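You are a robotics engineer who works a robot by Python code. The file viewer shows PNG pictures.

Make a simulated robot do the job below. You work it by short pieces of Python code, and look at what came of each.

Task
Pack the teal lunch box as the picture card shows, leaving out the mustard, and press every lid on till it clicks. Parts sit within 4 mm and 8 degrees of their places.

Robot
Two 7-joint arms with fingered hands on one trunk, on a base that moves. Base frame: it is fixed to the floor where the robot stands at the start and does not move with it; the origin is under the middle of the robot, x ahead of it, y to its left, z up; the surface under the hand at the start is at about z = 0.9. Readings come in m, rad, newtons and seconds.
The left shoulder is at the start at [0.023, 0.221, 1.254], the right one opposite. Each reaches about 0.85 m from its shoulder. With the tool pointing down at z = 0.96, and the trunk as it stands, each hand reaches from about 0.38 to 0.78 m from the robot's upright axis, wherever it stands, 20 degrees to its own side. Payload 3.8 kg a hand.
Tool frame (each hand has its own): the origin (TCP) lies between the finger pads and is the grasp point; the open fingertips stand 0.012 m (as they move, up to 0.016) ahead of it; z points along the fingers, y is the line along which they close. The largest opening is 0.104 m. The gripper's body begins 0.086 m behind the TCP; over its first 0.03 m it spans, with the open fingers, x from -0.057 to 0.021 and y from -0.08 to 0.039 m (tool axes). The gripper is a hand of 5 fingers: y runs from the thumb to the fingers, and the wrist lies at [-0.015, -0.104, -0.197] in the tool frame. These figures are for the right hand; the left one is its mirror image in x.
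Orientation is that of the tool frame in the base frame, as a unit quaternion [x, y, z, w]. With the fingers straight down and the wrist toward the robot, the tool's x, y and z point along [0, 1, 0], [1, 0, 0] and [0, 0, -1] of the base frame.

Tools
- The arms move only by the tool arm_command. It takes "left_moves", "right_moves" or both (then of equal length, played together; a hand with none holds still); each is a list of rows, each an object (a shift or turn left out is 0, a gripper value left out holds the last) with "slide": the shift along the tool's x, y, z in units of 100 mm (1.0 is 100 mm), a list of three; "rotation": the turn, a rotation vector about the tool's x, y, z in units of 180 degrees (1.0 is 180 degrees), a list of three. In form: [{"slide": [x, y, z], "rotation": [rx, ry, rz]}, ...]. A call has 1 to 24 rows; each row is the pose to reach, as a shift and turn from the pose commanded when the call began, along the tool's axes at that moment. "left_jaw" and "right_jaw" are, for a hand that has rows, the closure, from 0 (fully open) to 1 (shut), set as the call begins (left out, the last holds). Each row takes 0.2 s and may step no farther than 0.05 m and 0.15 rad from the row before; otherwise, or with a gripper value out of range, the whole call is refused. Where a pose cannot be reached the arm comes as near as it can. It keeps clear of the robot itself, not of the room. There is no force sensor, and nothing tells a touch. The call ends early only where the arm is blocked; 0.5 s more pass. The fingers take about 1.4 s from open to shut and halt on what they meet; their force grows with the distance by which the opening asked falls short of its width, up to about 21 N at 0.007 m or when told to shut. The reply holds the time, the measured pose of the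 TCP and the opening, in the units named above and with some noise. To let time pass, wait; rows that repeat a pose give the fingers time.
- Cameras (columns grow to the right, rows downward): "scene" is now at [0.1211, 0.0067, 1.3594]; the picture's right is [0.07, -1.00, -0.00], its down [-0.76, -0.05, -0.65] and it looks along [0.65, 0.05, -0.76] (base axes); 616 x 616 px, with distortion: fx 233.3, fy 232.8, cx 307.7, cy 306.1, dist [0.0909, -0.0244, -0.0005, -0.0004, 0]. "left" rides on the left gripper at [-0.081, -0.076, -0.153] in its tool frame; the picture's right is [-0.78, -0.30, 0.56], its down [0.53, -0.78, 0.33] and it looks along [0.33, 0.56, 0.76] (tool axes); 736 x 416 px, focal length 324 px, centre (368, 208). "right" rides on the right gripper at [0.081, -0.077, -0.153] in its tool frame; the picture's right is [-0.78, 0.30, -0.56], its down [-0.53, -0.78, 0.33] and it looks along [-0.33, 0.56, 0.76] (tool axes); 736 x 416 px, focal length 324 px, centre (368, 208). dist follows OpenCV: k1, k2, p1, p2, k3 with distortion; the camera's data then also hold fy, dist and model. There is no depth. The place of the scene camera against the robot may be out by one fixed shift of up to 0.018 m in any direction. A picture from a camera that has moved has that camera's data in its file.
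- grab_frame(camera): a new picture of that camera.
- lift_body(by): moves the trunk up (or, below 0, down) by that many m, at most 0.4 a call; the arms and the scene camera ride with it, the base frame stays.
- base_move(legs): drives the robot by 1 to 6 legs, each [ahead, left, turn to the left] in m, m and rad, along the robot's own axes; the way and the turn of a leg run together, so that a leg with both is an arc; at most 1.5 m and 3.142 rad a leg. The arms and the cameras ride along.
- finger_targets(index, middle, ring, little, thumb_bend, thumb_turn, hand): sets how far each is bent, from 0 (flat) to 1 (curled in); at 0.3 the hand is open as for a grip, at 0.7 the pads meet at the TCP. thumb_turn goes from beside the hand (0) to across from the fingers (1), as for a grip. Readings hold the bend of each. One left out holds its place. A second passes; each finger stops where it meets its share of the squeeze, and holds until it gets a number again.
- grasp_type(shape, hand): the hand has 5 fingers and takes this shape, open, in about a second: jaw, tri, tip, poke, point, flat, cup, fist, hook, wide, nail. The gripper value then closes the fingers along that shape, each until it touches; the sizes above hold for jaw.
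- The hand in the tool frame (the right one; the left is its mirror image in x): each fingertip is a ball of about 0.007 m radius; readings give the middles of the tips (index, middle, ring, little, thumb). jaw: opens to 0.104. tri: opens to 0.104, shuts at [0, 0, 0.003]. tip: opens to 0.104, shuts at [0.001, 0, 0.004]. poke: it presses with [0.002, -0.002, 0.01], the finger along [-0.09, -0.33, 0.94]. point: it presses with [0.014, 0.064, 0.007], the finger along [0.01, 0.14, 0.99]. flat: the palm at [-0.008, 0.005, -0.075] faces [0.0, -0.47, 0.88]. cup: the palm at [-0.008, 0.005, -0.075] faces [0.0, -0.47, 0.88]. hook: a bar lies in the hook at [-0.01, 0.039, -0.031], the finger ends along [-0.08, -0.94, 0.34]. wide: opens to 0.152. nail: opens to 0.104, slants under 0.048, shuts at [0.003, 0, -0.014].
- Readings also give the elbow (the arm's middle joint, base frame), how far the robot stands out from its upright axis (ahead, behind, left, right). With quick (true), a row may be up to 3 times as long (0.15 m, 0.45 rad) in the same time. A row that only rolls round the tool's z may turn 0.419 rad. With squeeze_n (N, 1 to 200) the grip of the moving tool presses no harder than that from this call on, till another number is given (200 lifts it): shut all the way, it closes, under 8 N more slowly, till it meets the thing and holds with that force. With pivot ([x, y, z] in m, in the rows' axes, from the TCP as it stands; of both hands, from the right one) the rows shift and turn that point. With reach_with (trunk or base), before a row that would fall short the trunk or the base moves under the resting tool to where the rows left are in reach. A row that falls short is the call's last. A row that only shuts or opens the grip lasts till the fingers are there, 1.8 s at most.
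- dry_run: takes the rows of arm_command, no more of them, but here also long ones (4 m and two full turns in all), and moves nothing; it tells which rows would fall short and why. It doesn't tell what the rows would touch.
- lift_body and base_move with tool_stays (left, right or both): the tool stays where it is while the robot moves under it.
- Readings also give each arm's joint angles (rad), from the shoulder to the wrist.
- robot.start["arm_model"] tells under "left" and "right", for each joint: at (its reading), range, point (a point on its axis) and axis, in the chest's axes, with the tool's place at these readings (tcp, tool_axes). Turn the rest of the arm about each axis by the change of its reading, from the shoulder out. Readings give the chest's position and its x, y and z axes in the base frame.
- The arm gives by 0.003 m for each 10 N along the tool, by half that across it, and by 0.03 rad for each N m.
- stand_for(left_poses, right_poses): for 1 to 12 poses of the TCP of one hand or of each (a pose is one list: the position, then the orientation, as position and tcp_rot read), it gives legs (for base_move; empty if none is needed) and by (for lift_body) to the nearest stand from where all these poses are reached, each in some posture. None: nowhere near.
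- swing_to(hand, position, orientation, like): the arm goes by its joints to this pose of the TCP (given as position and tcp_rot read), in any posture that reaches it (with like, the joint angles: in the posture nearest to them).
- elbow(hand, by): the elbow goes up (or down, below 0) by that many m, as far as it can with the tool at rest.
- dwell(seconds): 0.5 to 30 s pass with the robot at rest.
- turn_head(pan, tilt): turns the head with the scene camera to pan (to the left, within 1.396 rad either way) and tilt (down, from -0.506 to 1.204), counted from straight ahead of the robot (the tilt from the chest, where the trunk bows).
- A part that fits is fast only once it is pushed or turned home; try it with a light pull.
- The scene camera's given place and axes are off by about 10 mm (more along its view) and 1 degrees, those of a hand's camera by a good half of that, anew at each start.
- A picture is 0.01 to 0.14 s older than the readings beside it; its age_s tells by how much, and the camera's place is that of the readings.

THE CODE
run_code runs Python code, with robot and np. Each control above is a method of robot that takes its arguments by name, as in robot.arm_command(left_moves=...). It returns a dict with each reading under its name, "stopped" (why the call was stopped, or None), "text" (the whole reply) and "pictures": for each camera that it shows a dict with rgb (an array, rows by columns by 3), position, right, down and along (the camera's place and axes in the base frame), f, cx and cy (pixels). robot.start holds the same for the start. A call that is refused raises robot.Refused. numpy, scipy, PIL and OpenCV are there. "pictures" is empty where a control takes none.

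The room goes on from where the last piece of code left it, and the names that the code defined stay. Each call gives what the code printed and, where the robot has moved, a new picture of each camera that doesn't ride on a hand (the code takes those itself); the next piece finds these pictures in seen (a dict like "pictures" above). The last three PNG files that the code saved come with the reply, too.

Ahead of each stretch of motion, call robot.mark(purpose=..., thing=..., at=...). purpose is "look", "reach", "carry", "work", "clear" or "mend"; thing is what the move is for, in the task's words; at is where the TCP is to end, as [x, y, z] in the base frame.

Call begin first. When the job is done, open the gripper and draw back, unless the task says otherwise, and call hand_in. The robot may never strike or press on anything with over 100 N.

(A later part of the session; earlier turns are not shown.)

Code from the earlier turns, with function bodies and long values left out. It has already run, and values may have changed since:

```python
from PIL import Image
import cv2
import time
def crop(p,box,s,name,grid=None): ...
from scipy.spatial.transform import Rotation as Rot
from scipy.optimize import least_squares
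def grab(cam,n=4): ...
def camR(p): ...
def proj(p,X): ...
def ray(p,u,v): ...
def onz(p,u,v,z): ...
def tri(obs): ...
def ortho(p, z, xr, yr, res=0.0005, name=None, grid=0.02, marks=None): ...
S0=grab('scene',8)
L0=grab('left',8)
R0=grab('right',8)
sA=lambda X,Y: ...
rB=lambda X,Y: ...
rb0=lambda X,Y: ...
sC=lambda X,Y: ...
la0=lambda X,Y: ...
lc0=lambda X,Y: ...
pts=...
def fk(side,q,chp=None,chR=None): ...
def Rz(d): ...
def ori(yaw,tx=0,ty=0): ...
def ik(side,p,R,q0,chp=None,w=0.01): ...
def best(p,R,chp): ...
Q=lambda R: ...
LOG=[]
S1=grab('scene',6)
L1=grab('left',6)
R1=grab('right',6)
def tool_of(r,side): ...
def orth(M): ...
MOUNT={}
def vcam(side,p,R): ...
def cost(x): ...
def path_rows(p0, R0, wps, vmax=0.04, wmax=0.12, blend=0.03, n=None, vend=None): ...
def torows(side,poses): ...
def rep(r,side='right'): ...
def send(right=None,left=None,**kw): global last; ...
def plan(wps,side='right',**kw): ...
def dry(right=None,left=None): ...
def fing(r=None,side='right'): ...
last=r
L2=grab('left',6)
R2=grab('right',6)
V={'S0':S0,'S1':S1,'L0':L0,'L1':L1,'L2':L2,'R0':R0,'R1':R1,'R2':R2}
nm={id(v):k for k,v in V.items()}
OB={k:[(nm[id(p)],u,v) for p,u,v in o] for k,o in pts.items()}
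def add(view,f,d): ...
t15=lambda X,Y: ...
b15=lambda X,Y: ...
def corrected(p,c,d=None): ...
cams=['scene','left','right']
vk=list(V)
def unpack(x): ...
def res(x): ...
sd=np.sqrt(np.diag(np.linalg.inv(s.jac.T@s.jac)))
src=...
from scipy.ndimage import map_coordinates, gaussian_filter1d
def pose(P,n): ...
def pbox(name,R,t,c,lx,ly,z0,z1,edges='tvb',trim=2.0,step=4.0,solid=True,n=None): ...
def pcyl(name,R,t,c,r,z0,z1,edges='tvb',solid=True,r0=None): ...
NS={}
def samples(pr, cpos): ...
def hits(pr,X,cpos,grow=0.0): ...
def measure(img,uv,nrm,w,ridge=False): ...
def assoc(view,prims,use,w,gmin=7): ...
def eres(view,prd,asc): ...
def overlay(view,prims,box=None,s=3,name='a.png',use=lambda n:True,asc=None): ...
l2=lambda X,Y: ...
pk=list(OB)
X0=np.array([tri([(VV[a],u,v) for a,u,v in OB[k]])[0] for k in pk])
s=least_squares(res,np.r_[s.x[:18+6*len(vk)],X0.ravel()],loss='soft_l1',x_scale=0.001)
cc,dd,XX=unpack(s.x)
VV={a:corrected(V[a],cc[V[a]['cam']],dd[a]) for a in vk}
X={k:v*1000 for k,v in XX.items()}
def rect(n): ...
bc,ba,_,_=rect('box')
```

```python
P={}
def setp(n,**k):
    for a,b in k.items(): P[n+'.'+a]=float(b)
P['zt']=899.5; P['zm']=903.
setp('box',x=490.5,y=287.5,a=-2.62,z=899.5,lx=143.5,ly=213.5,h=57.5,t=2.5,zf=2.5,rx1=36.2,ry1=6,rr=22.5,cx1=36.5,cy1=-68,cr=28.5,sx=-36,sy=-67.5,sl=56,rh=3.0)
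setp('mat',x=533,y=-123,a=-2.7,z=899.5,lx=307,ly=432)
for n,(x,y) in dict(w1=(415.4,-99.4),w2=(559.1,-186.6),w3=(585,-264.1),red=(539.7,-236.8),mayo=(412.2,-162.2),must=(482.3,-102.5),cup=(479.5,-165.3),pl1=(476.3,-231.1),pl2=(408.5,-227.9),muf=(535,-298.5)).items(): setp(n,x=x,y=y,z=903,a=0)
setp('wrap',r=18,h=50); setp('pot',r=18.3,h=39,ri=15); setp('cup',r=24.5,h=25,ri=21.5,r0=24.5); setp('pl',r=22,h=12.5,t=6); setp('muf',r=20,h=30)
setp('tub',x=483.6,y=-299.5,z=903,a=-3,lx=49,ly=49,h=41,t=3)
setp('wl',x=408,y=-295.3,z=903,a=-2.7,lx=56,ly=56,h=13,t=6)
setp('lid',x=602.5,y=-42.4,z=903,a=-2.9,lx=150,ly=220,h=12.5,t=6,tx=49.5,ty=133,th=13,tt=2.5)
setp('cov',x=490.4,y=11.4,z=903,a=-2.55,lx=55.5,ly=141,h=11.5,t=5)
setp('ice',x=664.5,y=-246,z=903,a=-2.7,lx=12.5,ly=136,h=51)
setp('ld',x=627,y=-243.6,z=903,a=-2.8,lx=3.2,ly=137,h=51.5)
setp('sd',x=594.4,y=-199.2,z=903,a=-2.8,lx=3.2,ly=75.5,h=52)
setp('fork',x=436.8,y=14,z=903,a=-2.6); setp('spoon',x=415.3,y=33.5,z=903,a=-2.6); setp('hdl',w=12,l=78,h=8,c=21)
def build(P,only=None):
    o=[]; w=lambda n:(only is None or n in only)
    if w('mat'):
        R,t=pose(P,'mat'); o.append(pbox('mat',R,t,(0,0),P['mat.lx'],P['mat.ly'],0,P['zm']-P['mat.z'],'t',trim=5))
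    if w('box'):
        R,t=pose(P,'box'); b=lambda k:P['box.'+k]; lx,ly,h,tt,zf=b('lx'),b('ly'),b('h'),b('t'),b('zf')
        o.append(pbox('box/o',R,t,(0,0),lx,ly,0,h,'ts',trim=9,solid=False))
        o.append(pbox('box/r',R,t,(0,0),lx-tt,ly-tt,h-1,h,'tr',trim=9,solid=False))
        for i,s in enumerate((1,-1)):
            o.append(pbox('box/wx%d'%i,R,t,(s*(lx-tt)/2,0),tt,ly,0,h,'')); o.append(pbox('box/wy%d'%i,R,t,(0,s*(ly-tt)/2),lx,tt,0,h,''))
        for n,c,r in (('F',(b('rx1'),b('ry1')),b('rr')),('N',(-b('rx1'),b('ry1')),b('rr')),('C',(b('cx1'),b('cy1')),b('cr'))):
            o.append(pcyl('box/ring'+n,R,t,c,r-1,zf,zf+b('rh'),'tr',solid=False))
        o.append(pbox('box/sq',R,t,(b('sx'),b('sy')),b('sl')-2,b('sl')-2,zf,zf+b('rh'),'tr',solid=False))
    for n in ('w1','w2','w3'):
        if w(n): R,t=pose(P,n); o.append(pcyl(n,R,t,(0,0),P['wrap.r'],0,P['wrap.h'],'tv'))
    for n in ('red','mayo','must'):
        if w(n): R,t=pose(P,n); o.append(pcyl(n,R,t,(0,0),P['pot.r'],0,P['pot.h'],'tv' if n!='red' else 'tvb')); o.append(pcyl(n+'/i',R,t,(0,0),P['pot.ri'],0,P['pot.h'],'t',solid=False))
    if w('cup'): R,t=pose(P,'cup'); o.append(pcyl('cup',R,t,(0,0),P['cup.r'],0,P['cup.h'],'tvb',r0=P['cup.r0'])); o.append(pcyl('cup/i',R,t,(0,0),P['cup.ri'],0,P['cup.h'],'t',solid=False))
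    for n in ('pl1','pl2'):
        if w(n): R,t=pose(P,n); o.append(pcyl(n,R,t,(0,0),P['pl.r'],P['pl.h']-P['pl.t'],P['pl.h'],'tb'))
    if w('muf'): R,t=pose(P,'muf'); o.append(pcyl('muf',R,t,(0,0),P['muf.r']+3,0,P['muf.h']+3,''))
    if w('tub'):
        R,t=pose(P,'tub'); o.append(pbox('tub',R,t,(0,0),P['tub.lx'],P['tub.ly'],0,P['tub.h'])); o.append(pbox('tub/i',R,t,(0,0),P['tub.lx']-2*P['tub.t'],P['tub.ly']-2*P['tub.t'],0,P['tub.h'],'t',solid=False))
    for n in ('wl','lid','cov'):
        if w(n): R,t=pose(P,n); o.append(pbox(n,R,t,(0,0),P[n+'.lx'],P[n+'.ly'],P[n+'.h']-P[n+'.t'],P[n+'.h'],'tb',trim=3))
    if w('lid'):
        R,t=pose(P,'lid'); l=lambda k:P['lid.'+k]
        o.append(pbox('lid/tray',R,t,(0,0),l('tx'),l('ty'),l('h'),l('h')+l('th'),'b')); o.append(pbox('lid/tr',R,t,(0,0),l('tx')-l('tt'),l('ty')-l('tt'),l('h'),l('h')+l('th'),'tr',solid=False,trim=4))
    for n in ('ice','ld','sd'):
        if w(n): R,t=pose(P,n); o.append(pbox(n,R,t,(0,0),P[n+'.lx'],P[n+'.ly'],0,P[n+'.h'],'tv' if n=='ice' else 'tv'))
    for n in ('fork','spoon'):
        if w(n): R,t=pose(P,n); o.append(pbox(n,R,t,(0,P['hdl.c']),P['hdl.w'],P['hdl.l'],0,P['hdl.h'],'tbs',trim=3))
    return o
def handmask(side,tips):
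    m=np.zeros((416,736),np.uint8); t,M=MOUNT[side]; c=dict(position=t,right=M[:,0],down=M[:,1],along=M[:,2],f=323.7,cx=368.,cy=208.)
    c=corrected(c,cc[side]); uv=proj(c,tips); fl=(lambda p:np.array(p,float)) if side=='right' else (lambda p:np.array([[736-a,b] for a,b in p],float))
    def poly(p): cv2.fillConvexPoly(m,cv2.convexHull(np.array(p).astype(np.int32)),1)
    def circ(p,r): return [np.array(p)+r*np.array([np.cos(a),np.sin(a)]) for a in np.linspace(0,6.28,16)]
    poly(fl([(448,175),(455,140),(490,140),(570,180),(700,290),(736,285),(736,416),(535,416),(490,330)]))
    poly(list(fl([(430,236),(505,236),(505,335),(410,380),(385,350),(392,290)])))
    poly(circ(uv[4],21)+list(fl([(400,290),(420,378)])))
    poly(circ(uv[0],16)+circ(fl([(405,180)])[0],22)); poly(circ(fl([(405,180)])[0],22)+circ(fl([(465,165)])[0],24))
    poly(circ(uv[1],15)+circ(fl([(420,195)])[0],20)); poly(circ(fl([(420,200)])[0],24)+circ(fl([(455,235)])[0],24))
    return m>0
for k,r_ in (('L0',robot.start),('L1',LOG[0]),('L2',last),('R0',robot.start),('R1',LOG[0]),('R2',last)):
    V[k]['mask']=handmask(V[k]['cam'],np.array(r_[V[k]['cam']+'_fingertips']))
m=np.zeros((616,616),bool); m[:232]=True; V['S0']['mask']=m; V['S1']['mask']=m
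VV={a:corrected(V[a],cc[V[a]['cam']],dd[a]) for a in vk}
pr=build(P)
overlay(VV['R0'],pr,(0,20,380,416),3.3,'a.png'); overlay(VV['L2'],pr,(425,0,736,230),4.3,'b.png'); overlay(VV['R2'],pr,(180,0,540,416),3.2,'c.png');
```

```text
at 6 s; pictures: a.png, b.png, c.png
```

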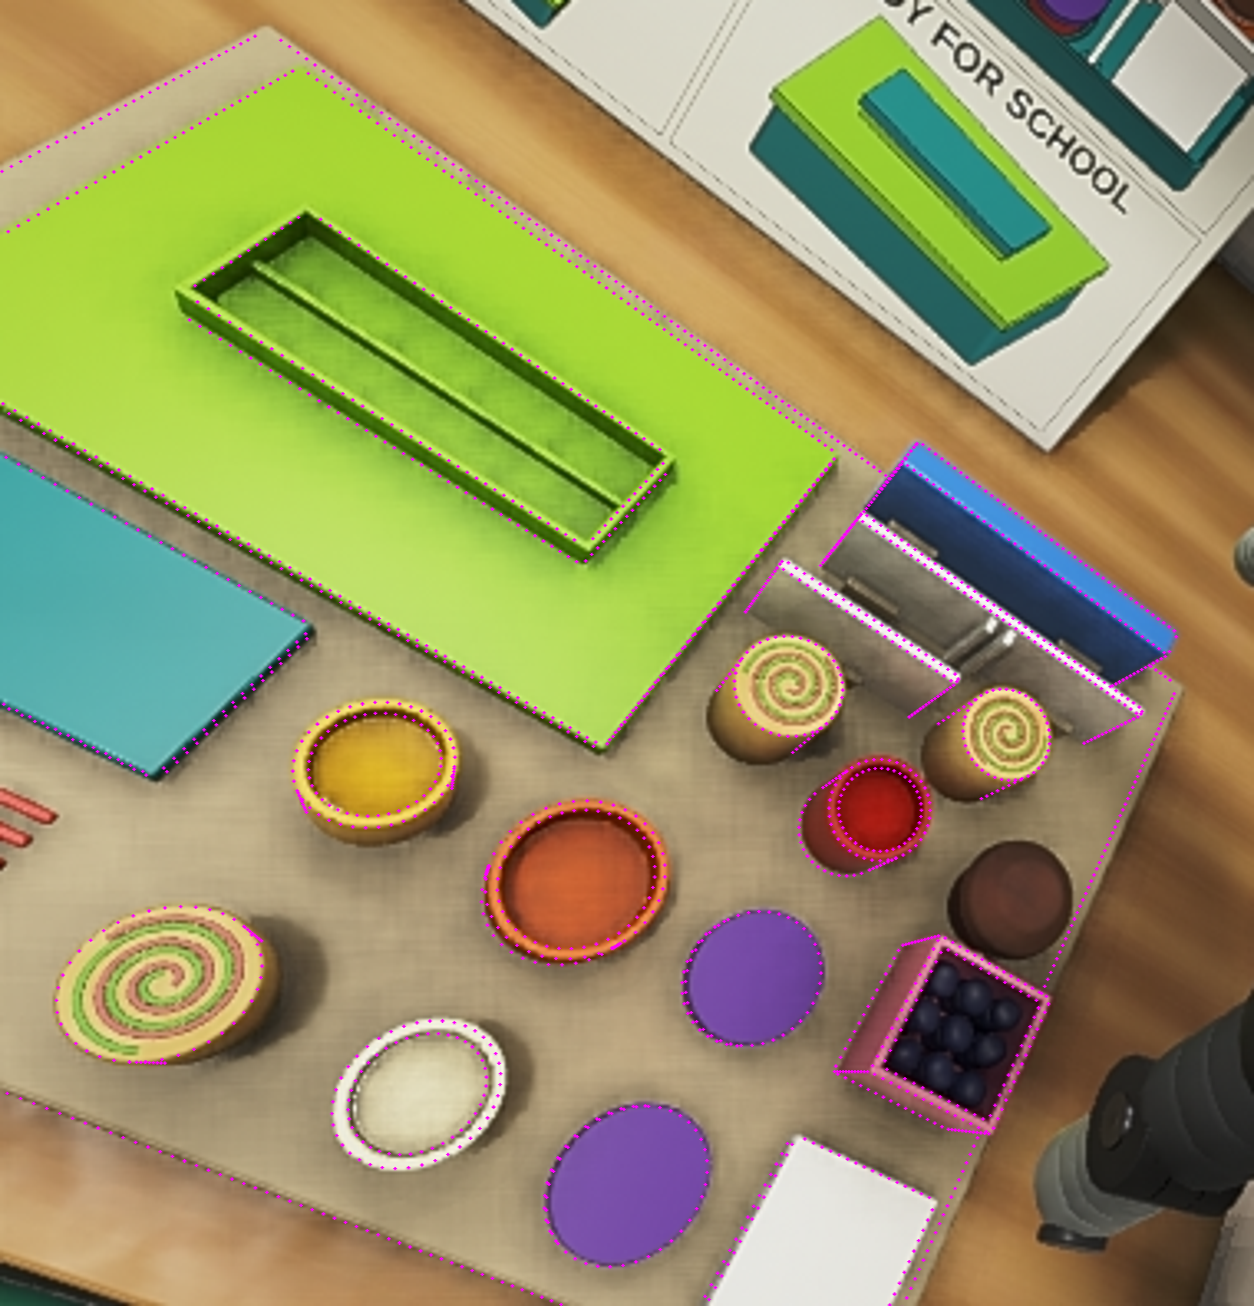

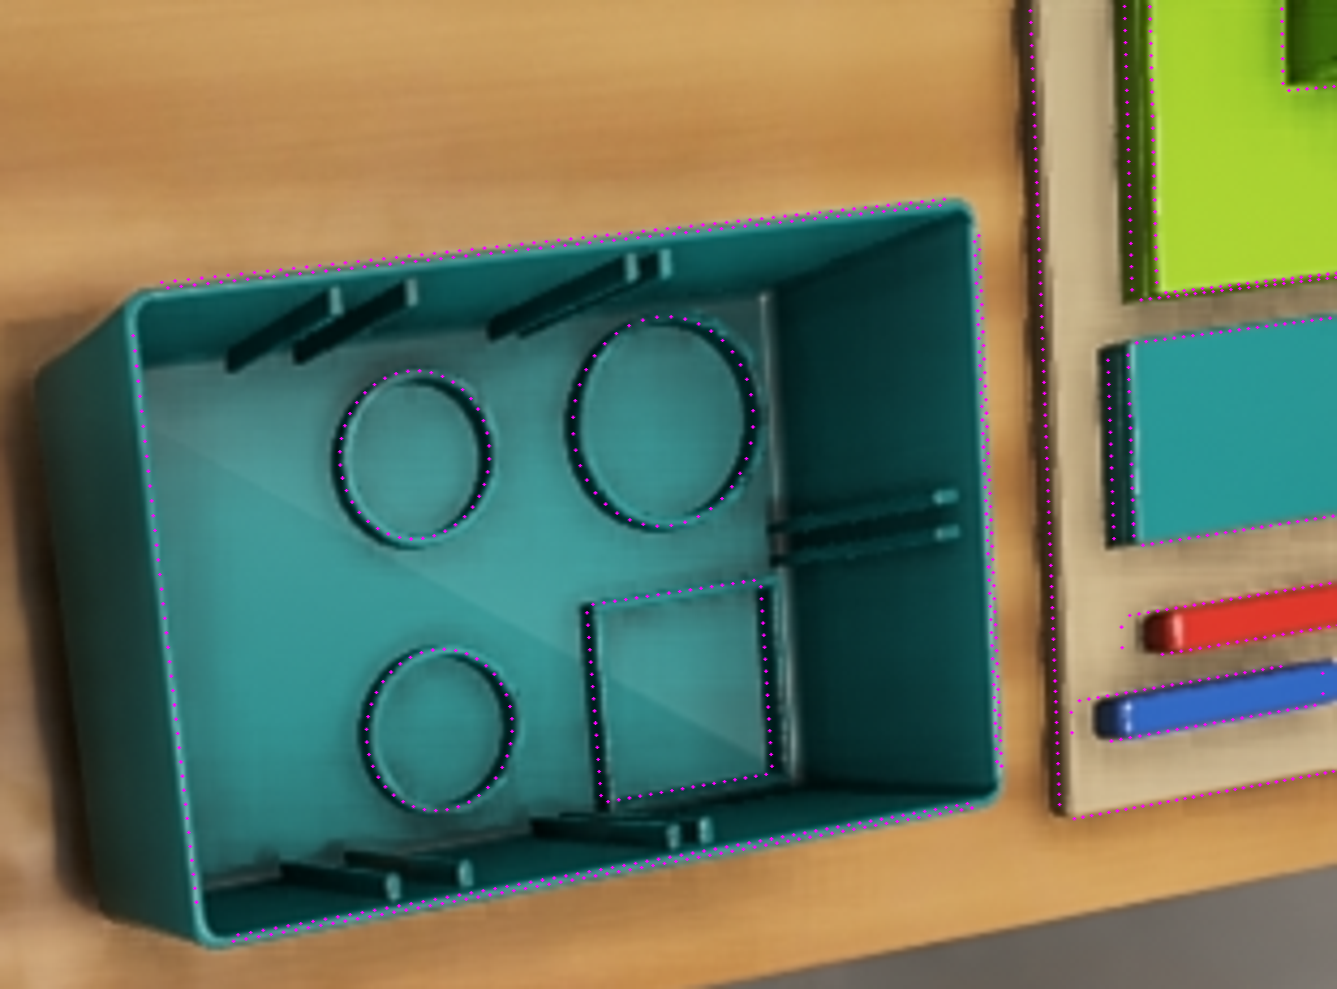

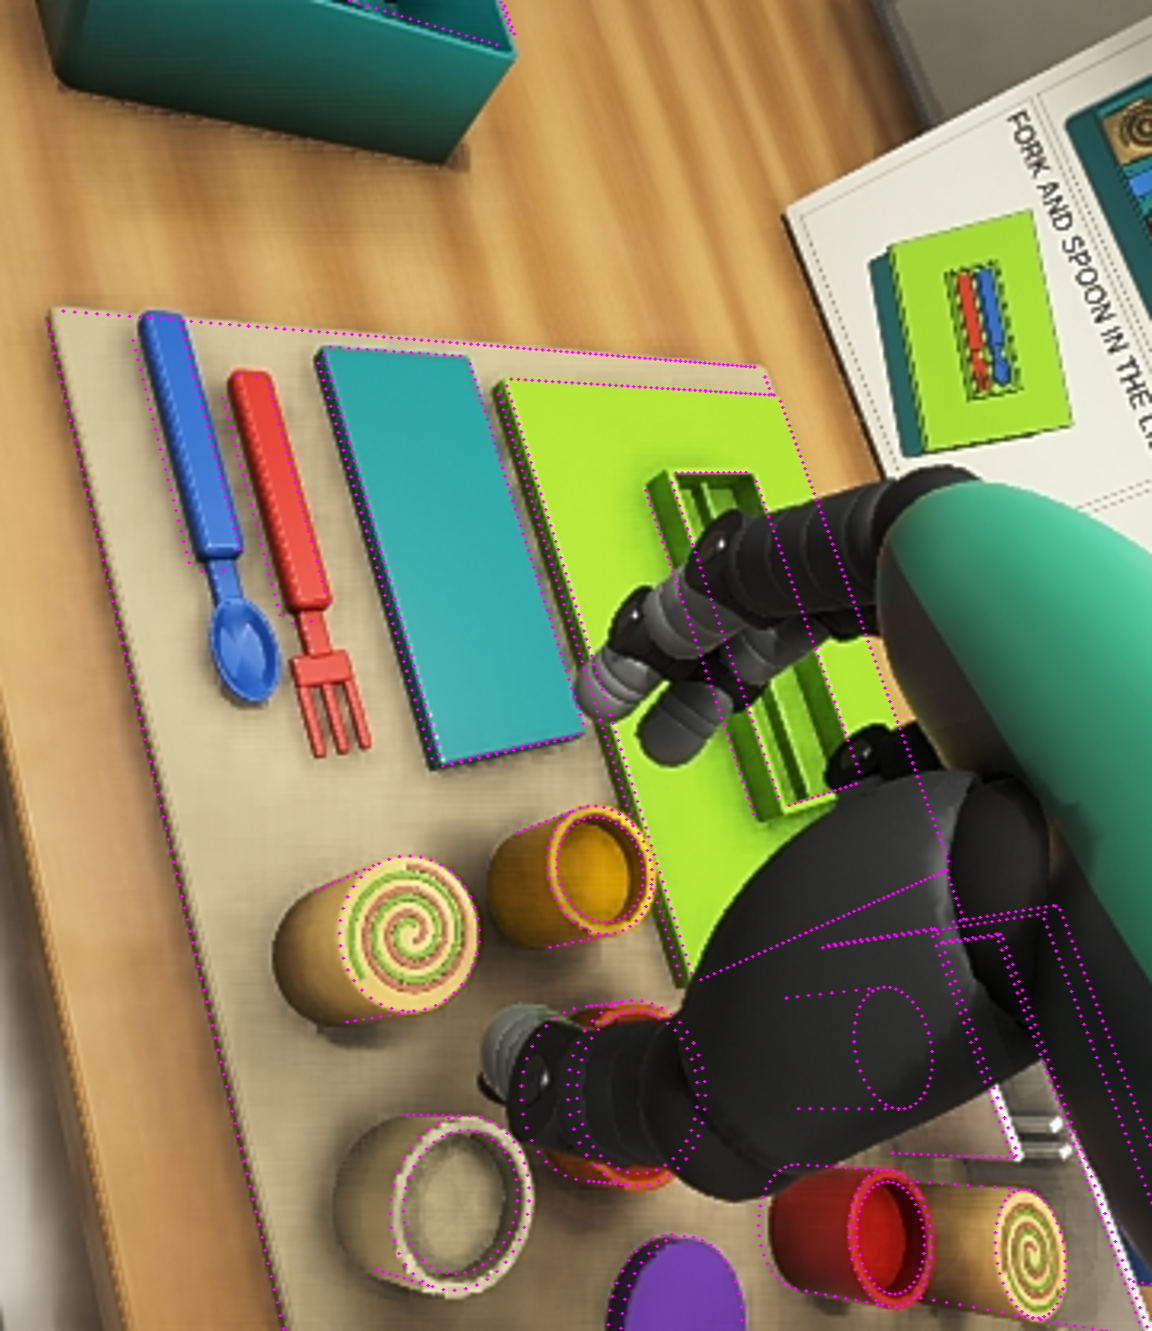

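```python
ONMAT='w1 w2 w3 red mayo must cup pl1 pl2 muf tub wl lid cov ice ld sd fork spoon'.split()
def tie(P):
    for n in ONMAT: P[n+'.z']=P['zm']
    return P
dz=3.0; P['zm']+=dz
for k in 'wrap.h pot.h cup.h pl.h tub.h wl.h lid.h cov.h ice.h ld.h sd.h muf.h'.split(): P[k]-=dz
tie(P); P['mat.ly']=429; P['mat.y']=-121.5; P['box.lx']=142.5; P['box.ly']=212.5
P['mat.z']=900; P['box.z']=900; P['box.h']=56.8; P['box.zf']=2.5; P['box.rh']=3
_b0=build
def build(P,only=None):
    o=_b0(P,only)
    for p in o:
        if p['name'] in('w1','w2','w3','must','mayo'): p['edges']='tvb'
    return o
def bundle(P,free,cc,dd,V,keys,ws=(2.5,1.8,1.3),fitcam=('scene','left','right'),tiefn=tie,use=None,extra=None,vsd=(.0007,.0015),sig=0.45,verbose=True,only=None,Pv=None):
    # Gauss-Newton with block structure; Pv: per-view function giving that view's parameter set
    P=dict(P); cc={k:np.array(v) for k,v in cc.items()}; dd={k:np.array(dd.get(k,np.zeros(6))) for k in set(dd)|set(keys)}; P0=dict(P)
    fk_=list(free); nP=len(fk_); ci={k:nP+6*i for i,k in enumerate(fitcam)}; vi={k:nP+6*len(fitcam)+6*i for i,k in enumerate(keys)}; N=nP+6*len(fitcam)+6*len(keys)
    cv=lambda k,c=None,d=None:corrected(V[k],cc[V[k]['cam']] if c is None else c,dd[k] if d is None else d)
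    pv=(lambda P,k:P) if Pv is None else Pv
    for w in ws:
        A={k:assoc(cv(k),build(pv(tiefn(P),k),V[k].get('only',only)),(lambda n:True) if use is None else (lambda n:use(k,n)),w*(0.6 if V[k]['cam']=='scene' else 1)) for k in keys}
        for it in range(2):
            Hs=np.zeros((N,N)); g=np.zeros(N); st={}
            for k in keys:
                if not A[k]: st[k]=(0,0); continue
                vw=cv(k); names=[a[0] for a in A[k]]; grp={n.split('/')[0] for n in names}
                Pk=pv(tiefn(dict(P)),k); prd={p['name']:p for p in build(Pk,grp)}
                Xs=[samples(prd[a[0]],vw['position'])[0][a[1]] for a in A[k]]; U=np.concatenate([a[2] for a in A[k]]); Nn=np.concatenate([a[3] for a in A[k]]); Wt=np.concatenate([a[4] for a in A[k]])
                Xa=np.concatenate(Xs); f=lambda v,X:((proj(v,X)-U)*Nn).sum(1); r=f(vw,Xa); J=np.zeros((len(r),N))
                for j,key in enumerate(fk_):
                    Q=dict(P); Q[key]+=0.05; Qk=pv(tiefn(Q),k); ch={q.split('.')[0] for q in Qk if Qk[q]!=Pk[q]}
                    aff=set()
                    for c_ in ch: aff|=set(DEP.get(c_,[c_]))
                    aff&=grp
                    if not aff: continue
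                    pq={p['name']:p for p in build(Qk,aff)}
                    J[:,j]=(f(vw,np.concatenate([samples(pq[a[0]],vw['position'])[0][a[1]] if a[0] in pq else x for a,x in zip(A[k],Xs)]))-r)/0.05
                for j in range(6):
                    e=np.zeros(6); e[j]=1e-5
                    J[:,vi[k]+j]=(f(cv(k,d=dd[k]+e),Xa)-r)/1e-5
                    if V[k]['cam'] in ci: J[:,ci[V[k]['cam']]+j]=(f(cv(k,c=cc[V[k]['cam']]+e),Xa)-r)/1e-5
                wt=Wt**2/(1+(r/sig)**2)/sig**2*0.15
                Hs+=J.T@(J*wt[:,None]); g+=J.T@(wt*r); st[k]=(len(r),round(float(np.median(np.abs(r))),2))
            x=np.zeros(N); sdv=np.zeros(N)
            for j,key in enumerate(fk_): x[j]=P[key]-P0[key]; sdv[j]=free[key]
            for k,i in ci.items(): x[i:i+6]=cc[k]; sdv[i:i+6]=np.r_[[.008]*3,[.014]*3]*(1 if k=='scene' else .55)
            for k,i in vi.items(): x[i:i+6]=dd[k]; sdv[i:i+6]=np.r_[[vsd[0]]*3,[vsd[1]]*3]
            Hs+=np.diag(1/sdv**2); g+=x/sdv**2
            if extra is not None:
                for cam,fn in extra:
                    if cam not in ci: continue
                    r=fn(cc[cam]); J=np.stack([(fn(cc[cam]+np.eye(6)[j]*1e-5)-r)/1e-5 for j in range(6)],1); i=ci[cam]; Hs[i:i+6,i:i+6]+=J.T@J; g[i:i+6]+=J.T@r
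            dx=-np.linalg.solve(Hs,g)
            for j,key in enumerate(fk_): P[key]+=dx[j]
            for k,i in ci.items(): cc[k]=cc[k]+dx[i:i+6]
            for k,i in vi.items(): dd[k]=dd[k]+dx[i:i+6]
    sd=np.sqrt(np.diag(np.linalg.inv(Hs))); tiefn(P)
    if verbose:
        print(st)
        for k,i in ci.items(): print(k,(cc[k][:3]*1000).round(2),np.degrees(cc[k][3:]).round(2),'+-',(sd[i:i+3]*1000).round(2))
        print('; '.join('%s %.2f(%.1f)'%(k,P[k],sd[j]) for j,k in enumerate(fk_)))
    return P,cc,dd
DEP=dict(wrap=['w1','w2','w3'],pot=['red','mayo','must'],pl=['pl1','pl2'],hdl=['fork','spoon'],zm=['mat'])
free={k:3.0 for k in P if not(k.endswith('.z') and k!='box.z') and k!='zt' and not k.startswith('muf') and not (k.endswith('.a') and k.split('.')[0] in 'w1 w2 w3 red mayo must cup pl1 pl2'.split())}
for k in ('box.z','box.zf','box.t','lid.tt','hdl.c'): free.pop(k)
t0=time.time(); P1,cc1,dd1=bundle(P,free,cc,dd,V,vk,ws=(3,2,1.5,1.2)); print(time.time()-t0)
```

```text
{'S0': (2420, 0.19), 'S1': (2535, 0.2), 'L0': (1068, 0.11), 'L1': (399, 0.15), 'L2': (874, 0.18), 'R0': (2036, 0.13), 'R1': (1621, 0.13), 'R2': (1206, 0.15)}
scene [0.1  9.26 6.81] [-0.18  0.24  0.37] +- [1.18 1.18 1.41]
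left [ 0.01  4.92 -8.75] [-0.44 -0.53 -0.63] +- [1.34 1.18 1.21]
right [-2.38 -3.07  3.18] [-0.62  0.68 -0.35] +- [0.86 0.84 1.11]
zm 906.88(1.0); box.x 488.44(0.8); box.y 286.01(0.9); box.a -2.38(0.1); box.lx 144.18(0.3); box.ly 213.71(0.4); box.h 57.16(1.0); box.rx1 35.81(0.1); box.ry1 7.03(0.2); box.rr 22.25(0.1); box.cx1 36.62(0.2); box.cy1 -67.33(0.3); box.cr 28.15(0.1); box.sx -36.96(0.2); box.sy -67.34(0.3); box.sl 56.91(0.3); box.rh 7.49(1.0); mat.x 532.70(0.6); mat.y -121.42(0.7); mat.a -2.56(0.1); mat.lx 306.04(0.6); mat.ly 429.09(1.0); w1.x 414.98(0.6); w1.y -99.37(0.6); w2.x 559.64(0.6); w2.y -186.64(0.6); w3.x 586.05(0.7); w3.y -264.49(0.7); red.x 540.43(0.6); red.y -236.59(0.6); mayo.x 412.12(0.6); mayo.y -163.16(0.6); must.x 482.56(0.6); must.y -102.49(0.6); cup.x 479.64(0.6); cup.y -166.21(0.6); pl1.x 476.66(0.6); pl1.y -231.78(0.6); pl2.x 408.98(0.6); pl2.y -228.73(0.6); wrap.r 18.20(0.1); wrap.h 45.67(0.3); pot.r 18.78(0.1); pot.h 35.53(0.2); pot.ri 15.93(0.1); cup.r 24.62(0.2); cup.h 21.13(0.5); cup.ri 22.00(0.2); cup.r0 24.60(0.2); pl.r 22.34(0.1); pl.h 9.59(0.4); pl.t 8.07(0.5); tub.x 483.86(0.7); tub.y -300.03(0.7); tub.a -2.44(0.4); tub.lx 49.51(0.3); tub.ly 49.65(0.3); tub.h 37.52(0.4); tub.t 3.03(0.2); wl.x 407.80(0.7); wl.y -296.35(0.8); wl.a -2.23(0.5); wl.lx 56.62(0.5); wl.ly 56.79(0.5); wl.h 9.85(0.6); wl.t 0.42(0.6); lid.x 601.76(0.6); lid.y -41.95(0.6); lid.a -2.83(0.1); lid.lx 151.69(0.3); lid.ly 220.86(0.4); lid.h 9.88(0.2); lid.t 0.20(0.2); lid.tx 49.08(0.2); lid.ty 134.61(0.4); lid.th 14.06(0.2); cov.x 489.06(0.6); cov.y 11.62(0.6); cov.a -2.57(0.1); cov.lx 55.31(0.2); cov.ly 140.96(0.4); cov.h 9.39(0.2); cov.t 8.48(0.3); ice.x 663.91(0.8); ice.y -244.83(0.8); ice.a -2.40(0.3); ice.lx 13.65(0.3); ice.ly 136.02(0.6); ice.h 48.53(0.6); ld.x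 626.49(0.8); ld.y -243.51(0.8); ld.a -2.45(0.3); ld.lx 4.67(0.3); ld.ly 136.63(0.7); ld.h 49.51(0.6); sd.x 594.15(0.7); sd.y -199.14(0.7); sd.a -2.35(0.5); sd.lx 4.50(0.3); sd.ly 74.70(0.5); sd.h 50.17(0.6); fork.x 435.93(0.6); fork.y 14.36(0.8); fork.a -2.39(0.3); spoon.x 414.70(0.6); spoon.y 33.37(0.8); spoon.a -2.34(0.3); hdl.w 12.27(0.2); hdl.l 78.16(0.7); hdl.h 8.57(0.4)
7.595160245895386
at 6 s; pictures: none, as the robot has not moved
```

```python
VV={a:corrected(V[a],cc1[V[a]['cam']],dd1[a]) for a in vk}
pr=build(P1)
a=overlay(VV['L0'],pr,(385,235,615,416),4.3,None); b=overlay(VV['L2'],pr,(425,35,736,216),4.3,None)
W_=max(a.shape[1],b.shape[1]); pad=lambda a,W:np.pad(a,((0,0),(0,W-a.shape[1]),(0,0)))
Image.fromarray(np.vstack([pad(a,W_),pad(b,W_)])).save('a.png')
def toolcam(side,c):
    t,M=MOUNT[side]; return corrected(dict(position=t,right=M[:,0],down=M[:,1],along=M[:,2],f=323.7,cx=368.,cy=208.),c)
def tipview(p,r,side,c,box,s,rad=0.007):
    tc=toolcam(side,c); a=np.array(Image.fromarray(p['rgb']).crop(box).resize((int((box[2]-box[0])*s),int((box[3]-box[1])*s)),Image.BICUBIC)).copy()
    for i in (0,1,4):
        X=np.array(r[side+'_fingertips'][i]); d=X-tc['position']; d/=np.linalg.norm(d); e1=np.cross(d,[0,0,1]); e1/=np.linalg.norm(e1); e2=np.cross(d,e1)
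        for u,v in proj(tc,[X+rad*(np.cos(t)*e1+np.sin(t)*e2) for t in np.linspace(0,6.28,30)]): cv2.circle(a,(int((u+.5-box[0])*s),int((v+.5-box[1])*s)),1,(255,0,255),-1)
    return a
MOUNT['right']=(np.array([0.081,-0.077,-0.153])*.3+.7*np.mean([tool_of(r_,'right')[1].T@(p['position']-tool_of(r_,'right')[0]) for p,r_ in ((R0,robot.start),(R1,LOG[0]),(R2,last))],0),MOUNT['right'][1]); print(MOUNT['right'][0])
MOUNT['right']=(np.array([0.0812,-0.0767,-0.1532]),MOUNT['right'][1]); MOUNT['left']=(np.array([-0.0812,-0.0763,-0.1530]),MOUNT['left'][1])
Image.fromarray(np.hstack([tipview(R2,last,'right',cc1['right'],(315,160,445,416),4.5),tipview(R1,LOG[0],'right',cc1['right'],(300,160,430,416),4.5)])).save('b.png')
Image.fromarray(tipview(L2,last,'left',cc1['left'],(300,140,450,400),4.5)).save('c.png')
```

```text
[ 0.0818 -0.0769 -0.1534]
at 6 s; pictures: a.png, b.png, c.png
```

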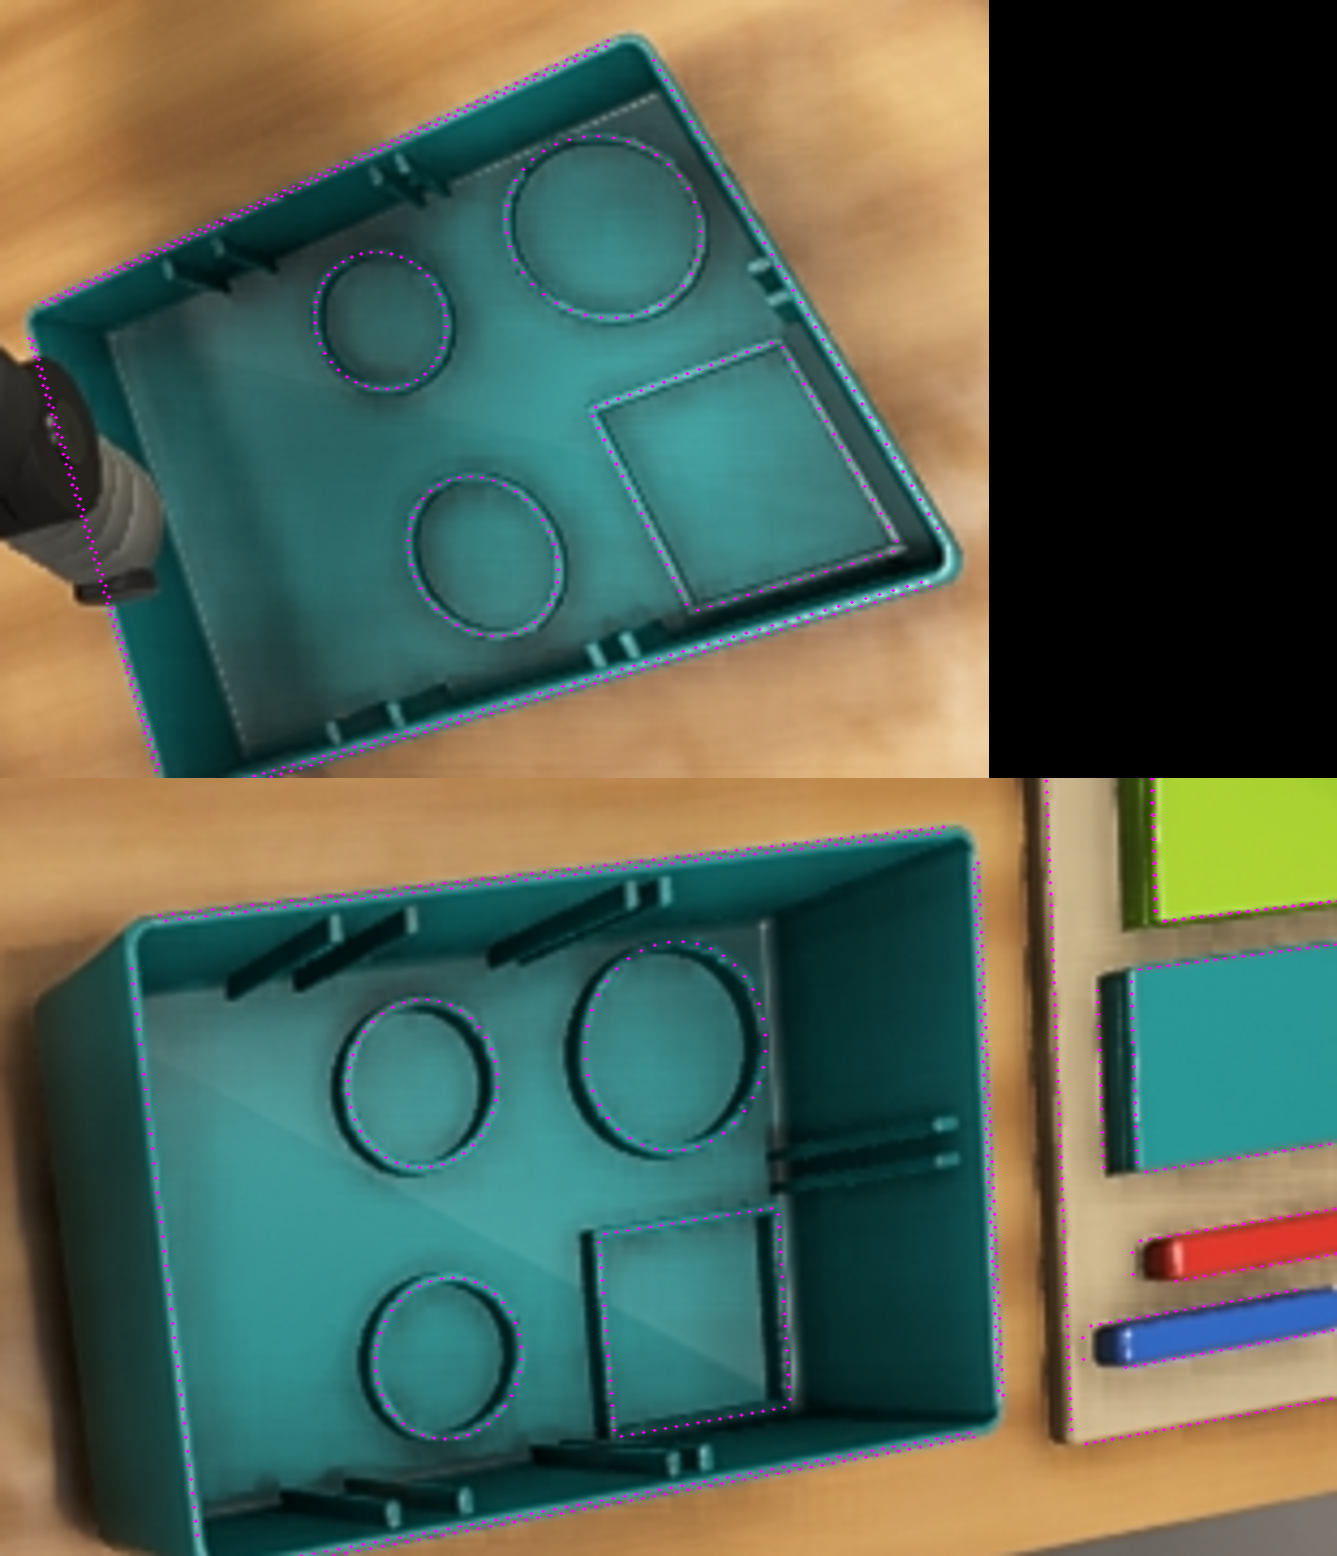

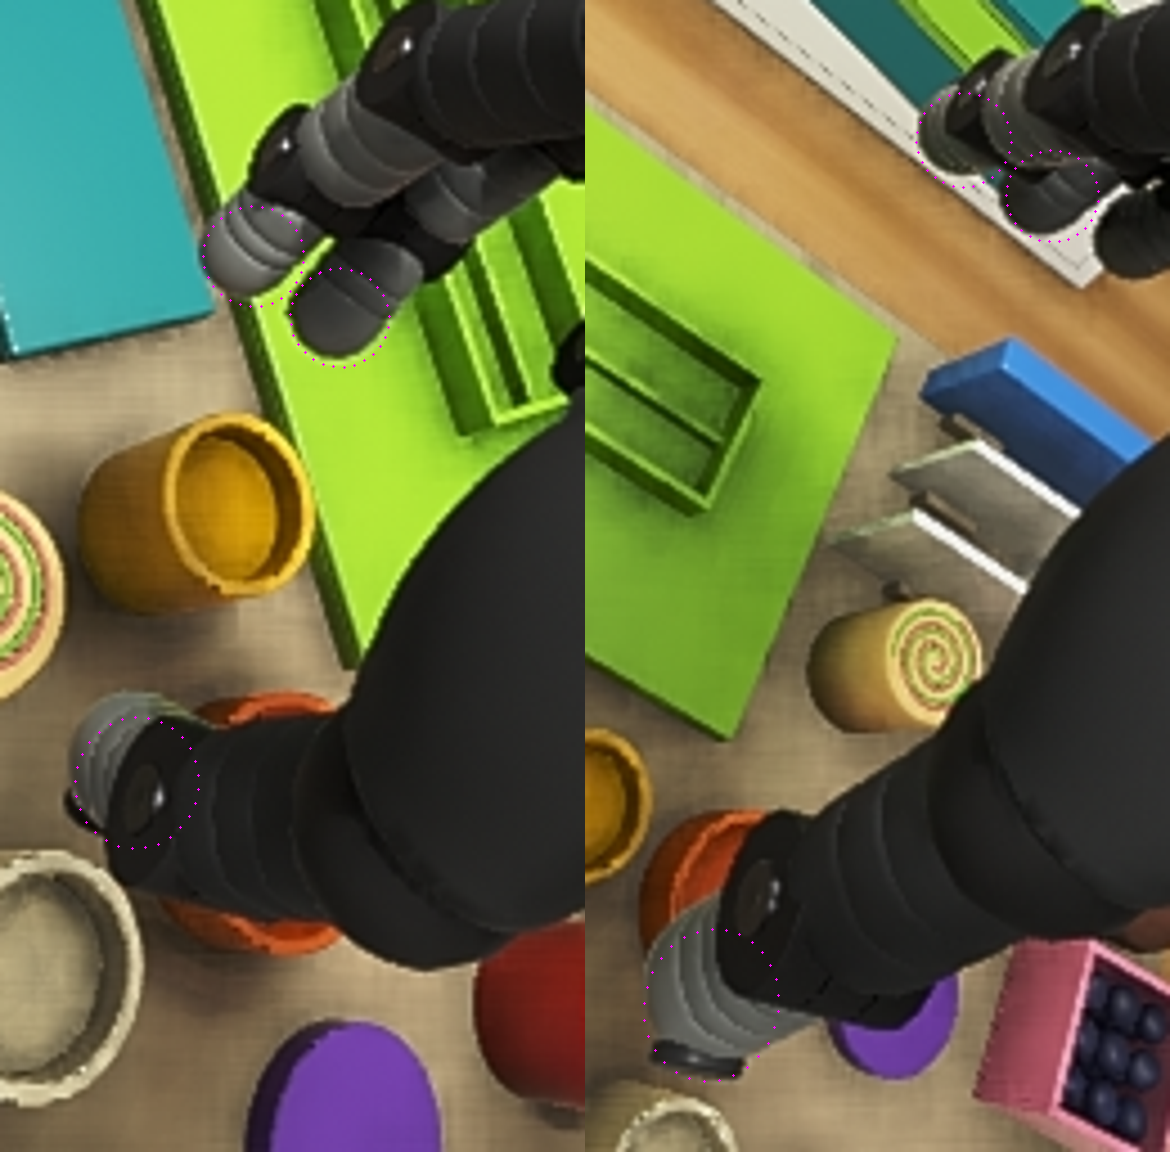

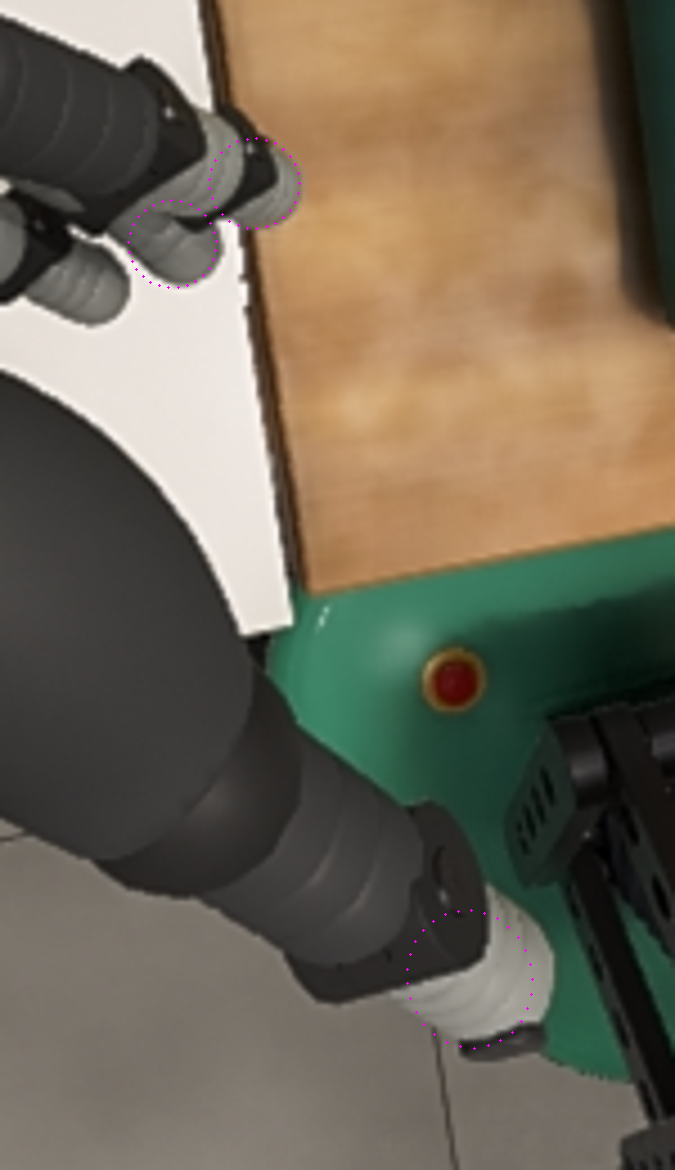

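```python
cTR=tri([(VV['S0'],421.3,128.7),(VV['S1'],507,126.5),(VV['R1'],210+1357/4-.5,395/4-.5)]); cTL=tri([(VV['S0'],263.5,125.8),(VV['S1'],338,125.3)])
cBL=tri([(VV[a],u,v) for a,u,v in OB['cardBL']]); cBR=tri([(VV[a],u,v) for a,u,v in OB['cardBR']]); print(cTR,cTL,cBL,cBR)
ex=cBR[0]-cBL[0]; Wc=np.linalg.norm(ex); ex/=Wc; ey=cTR[0]-cBR[0]; ey-=ex*(ey@ex); Hc=np.linalg.norm(ey); ey/=Hc; print(Wc,Hc,ey)
def cardview(v,u0,u1,w0,w1,res):
    U,Wm=np.meshgrid(np.arange(u0,u1,res),np.arange(w1,w0,-res)); Xc=cBL[0]+U[...,None]*ex+Wm[...,None]*ey; uv=proj(v,Xc.reshape(-1,3)).astype(np.float32)
    return cv2.remap(v['rgb'],uv[:,0].reshape(U.shape),uv[:,1].reshape(U.shape),cv2.INTER_CUBIC)
Image.fromarray(cardview(VV['R2'],0.01,0.2,0.12,0.27,0.00016)).save('a.png')
Image.fromarray(cardview(VV['R2'],0.215,0.405,0.12,0.27,0.00016)).save('b.png')
Image.fromarray(cardview(VV['R1'],0.02,0.2,0.0,0.125,0.00016)).save('c.png')
```

```text
(array([ 0.9087, -0.2457,  1.1587]), [[0.1, -0.4], [0.5, 0.2], [-0.6, -0.5]]) (array([0.9512, 0.1816, 1.1556]), [[-0.1, -0.8], [-0.1, 0.8]]) (array([0.7654, 0.1819, 0.9054]), [[-0.0, 0.1], [0.7, 0.8], [0.5, -0.2], [0.3, -0.1], [0.3, -0.3], [-0.7, -0.0]]) (array([ 0.7508, -0.2358,  0.9024]), [[-0.8, 0.4], [0.5, -0.1], [0.0, -0.3]])
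0.41796826325381087 0.3011236836243007 [ 0.5247 -0.0244  0.8509]
at 6 s; pictures: a.png, b.png, c.png
```

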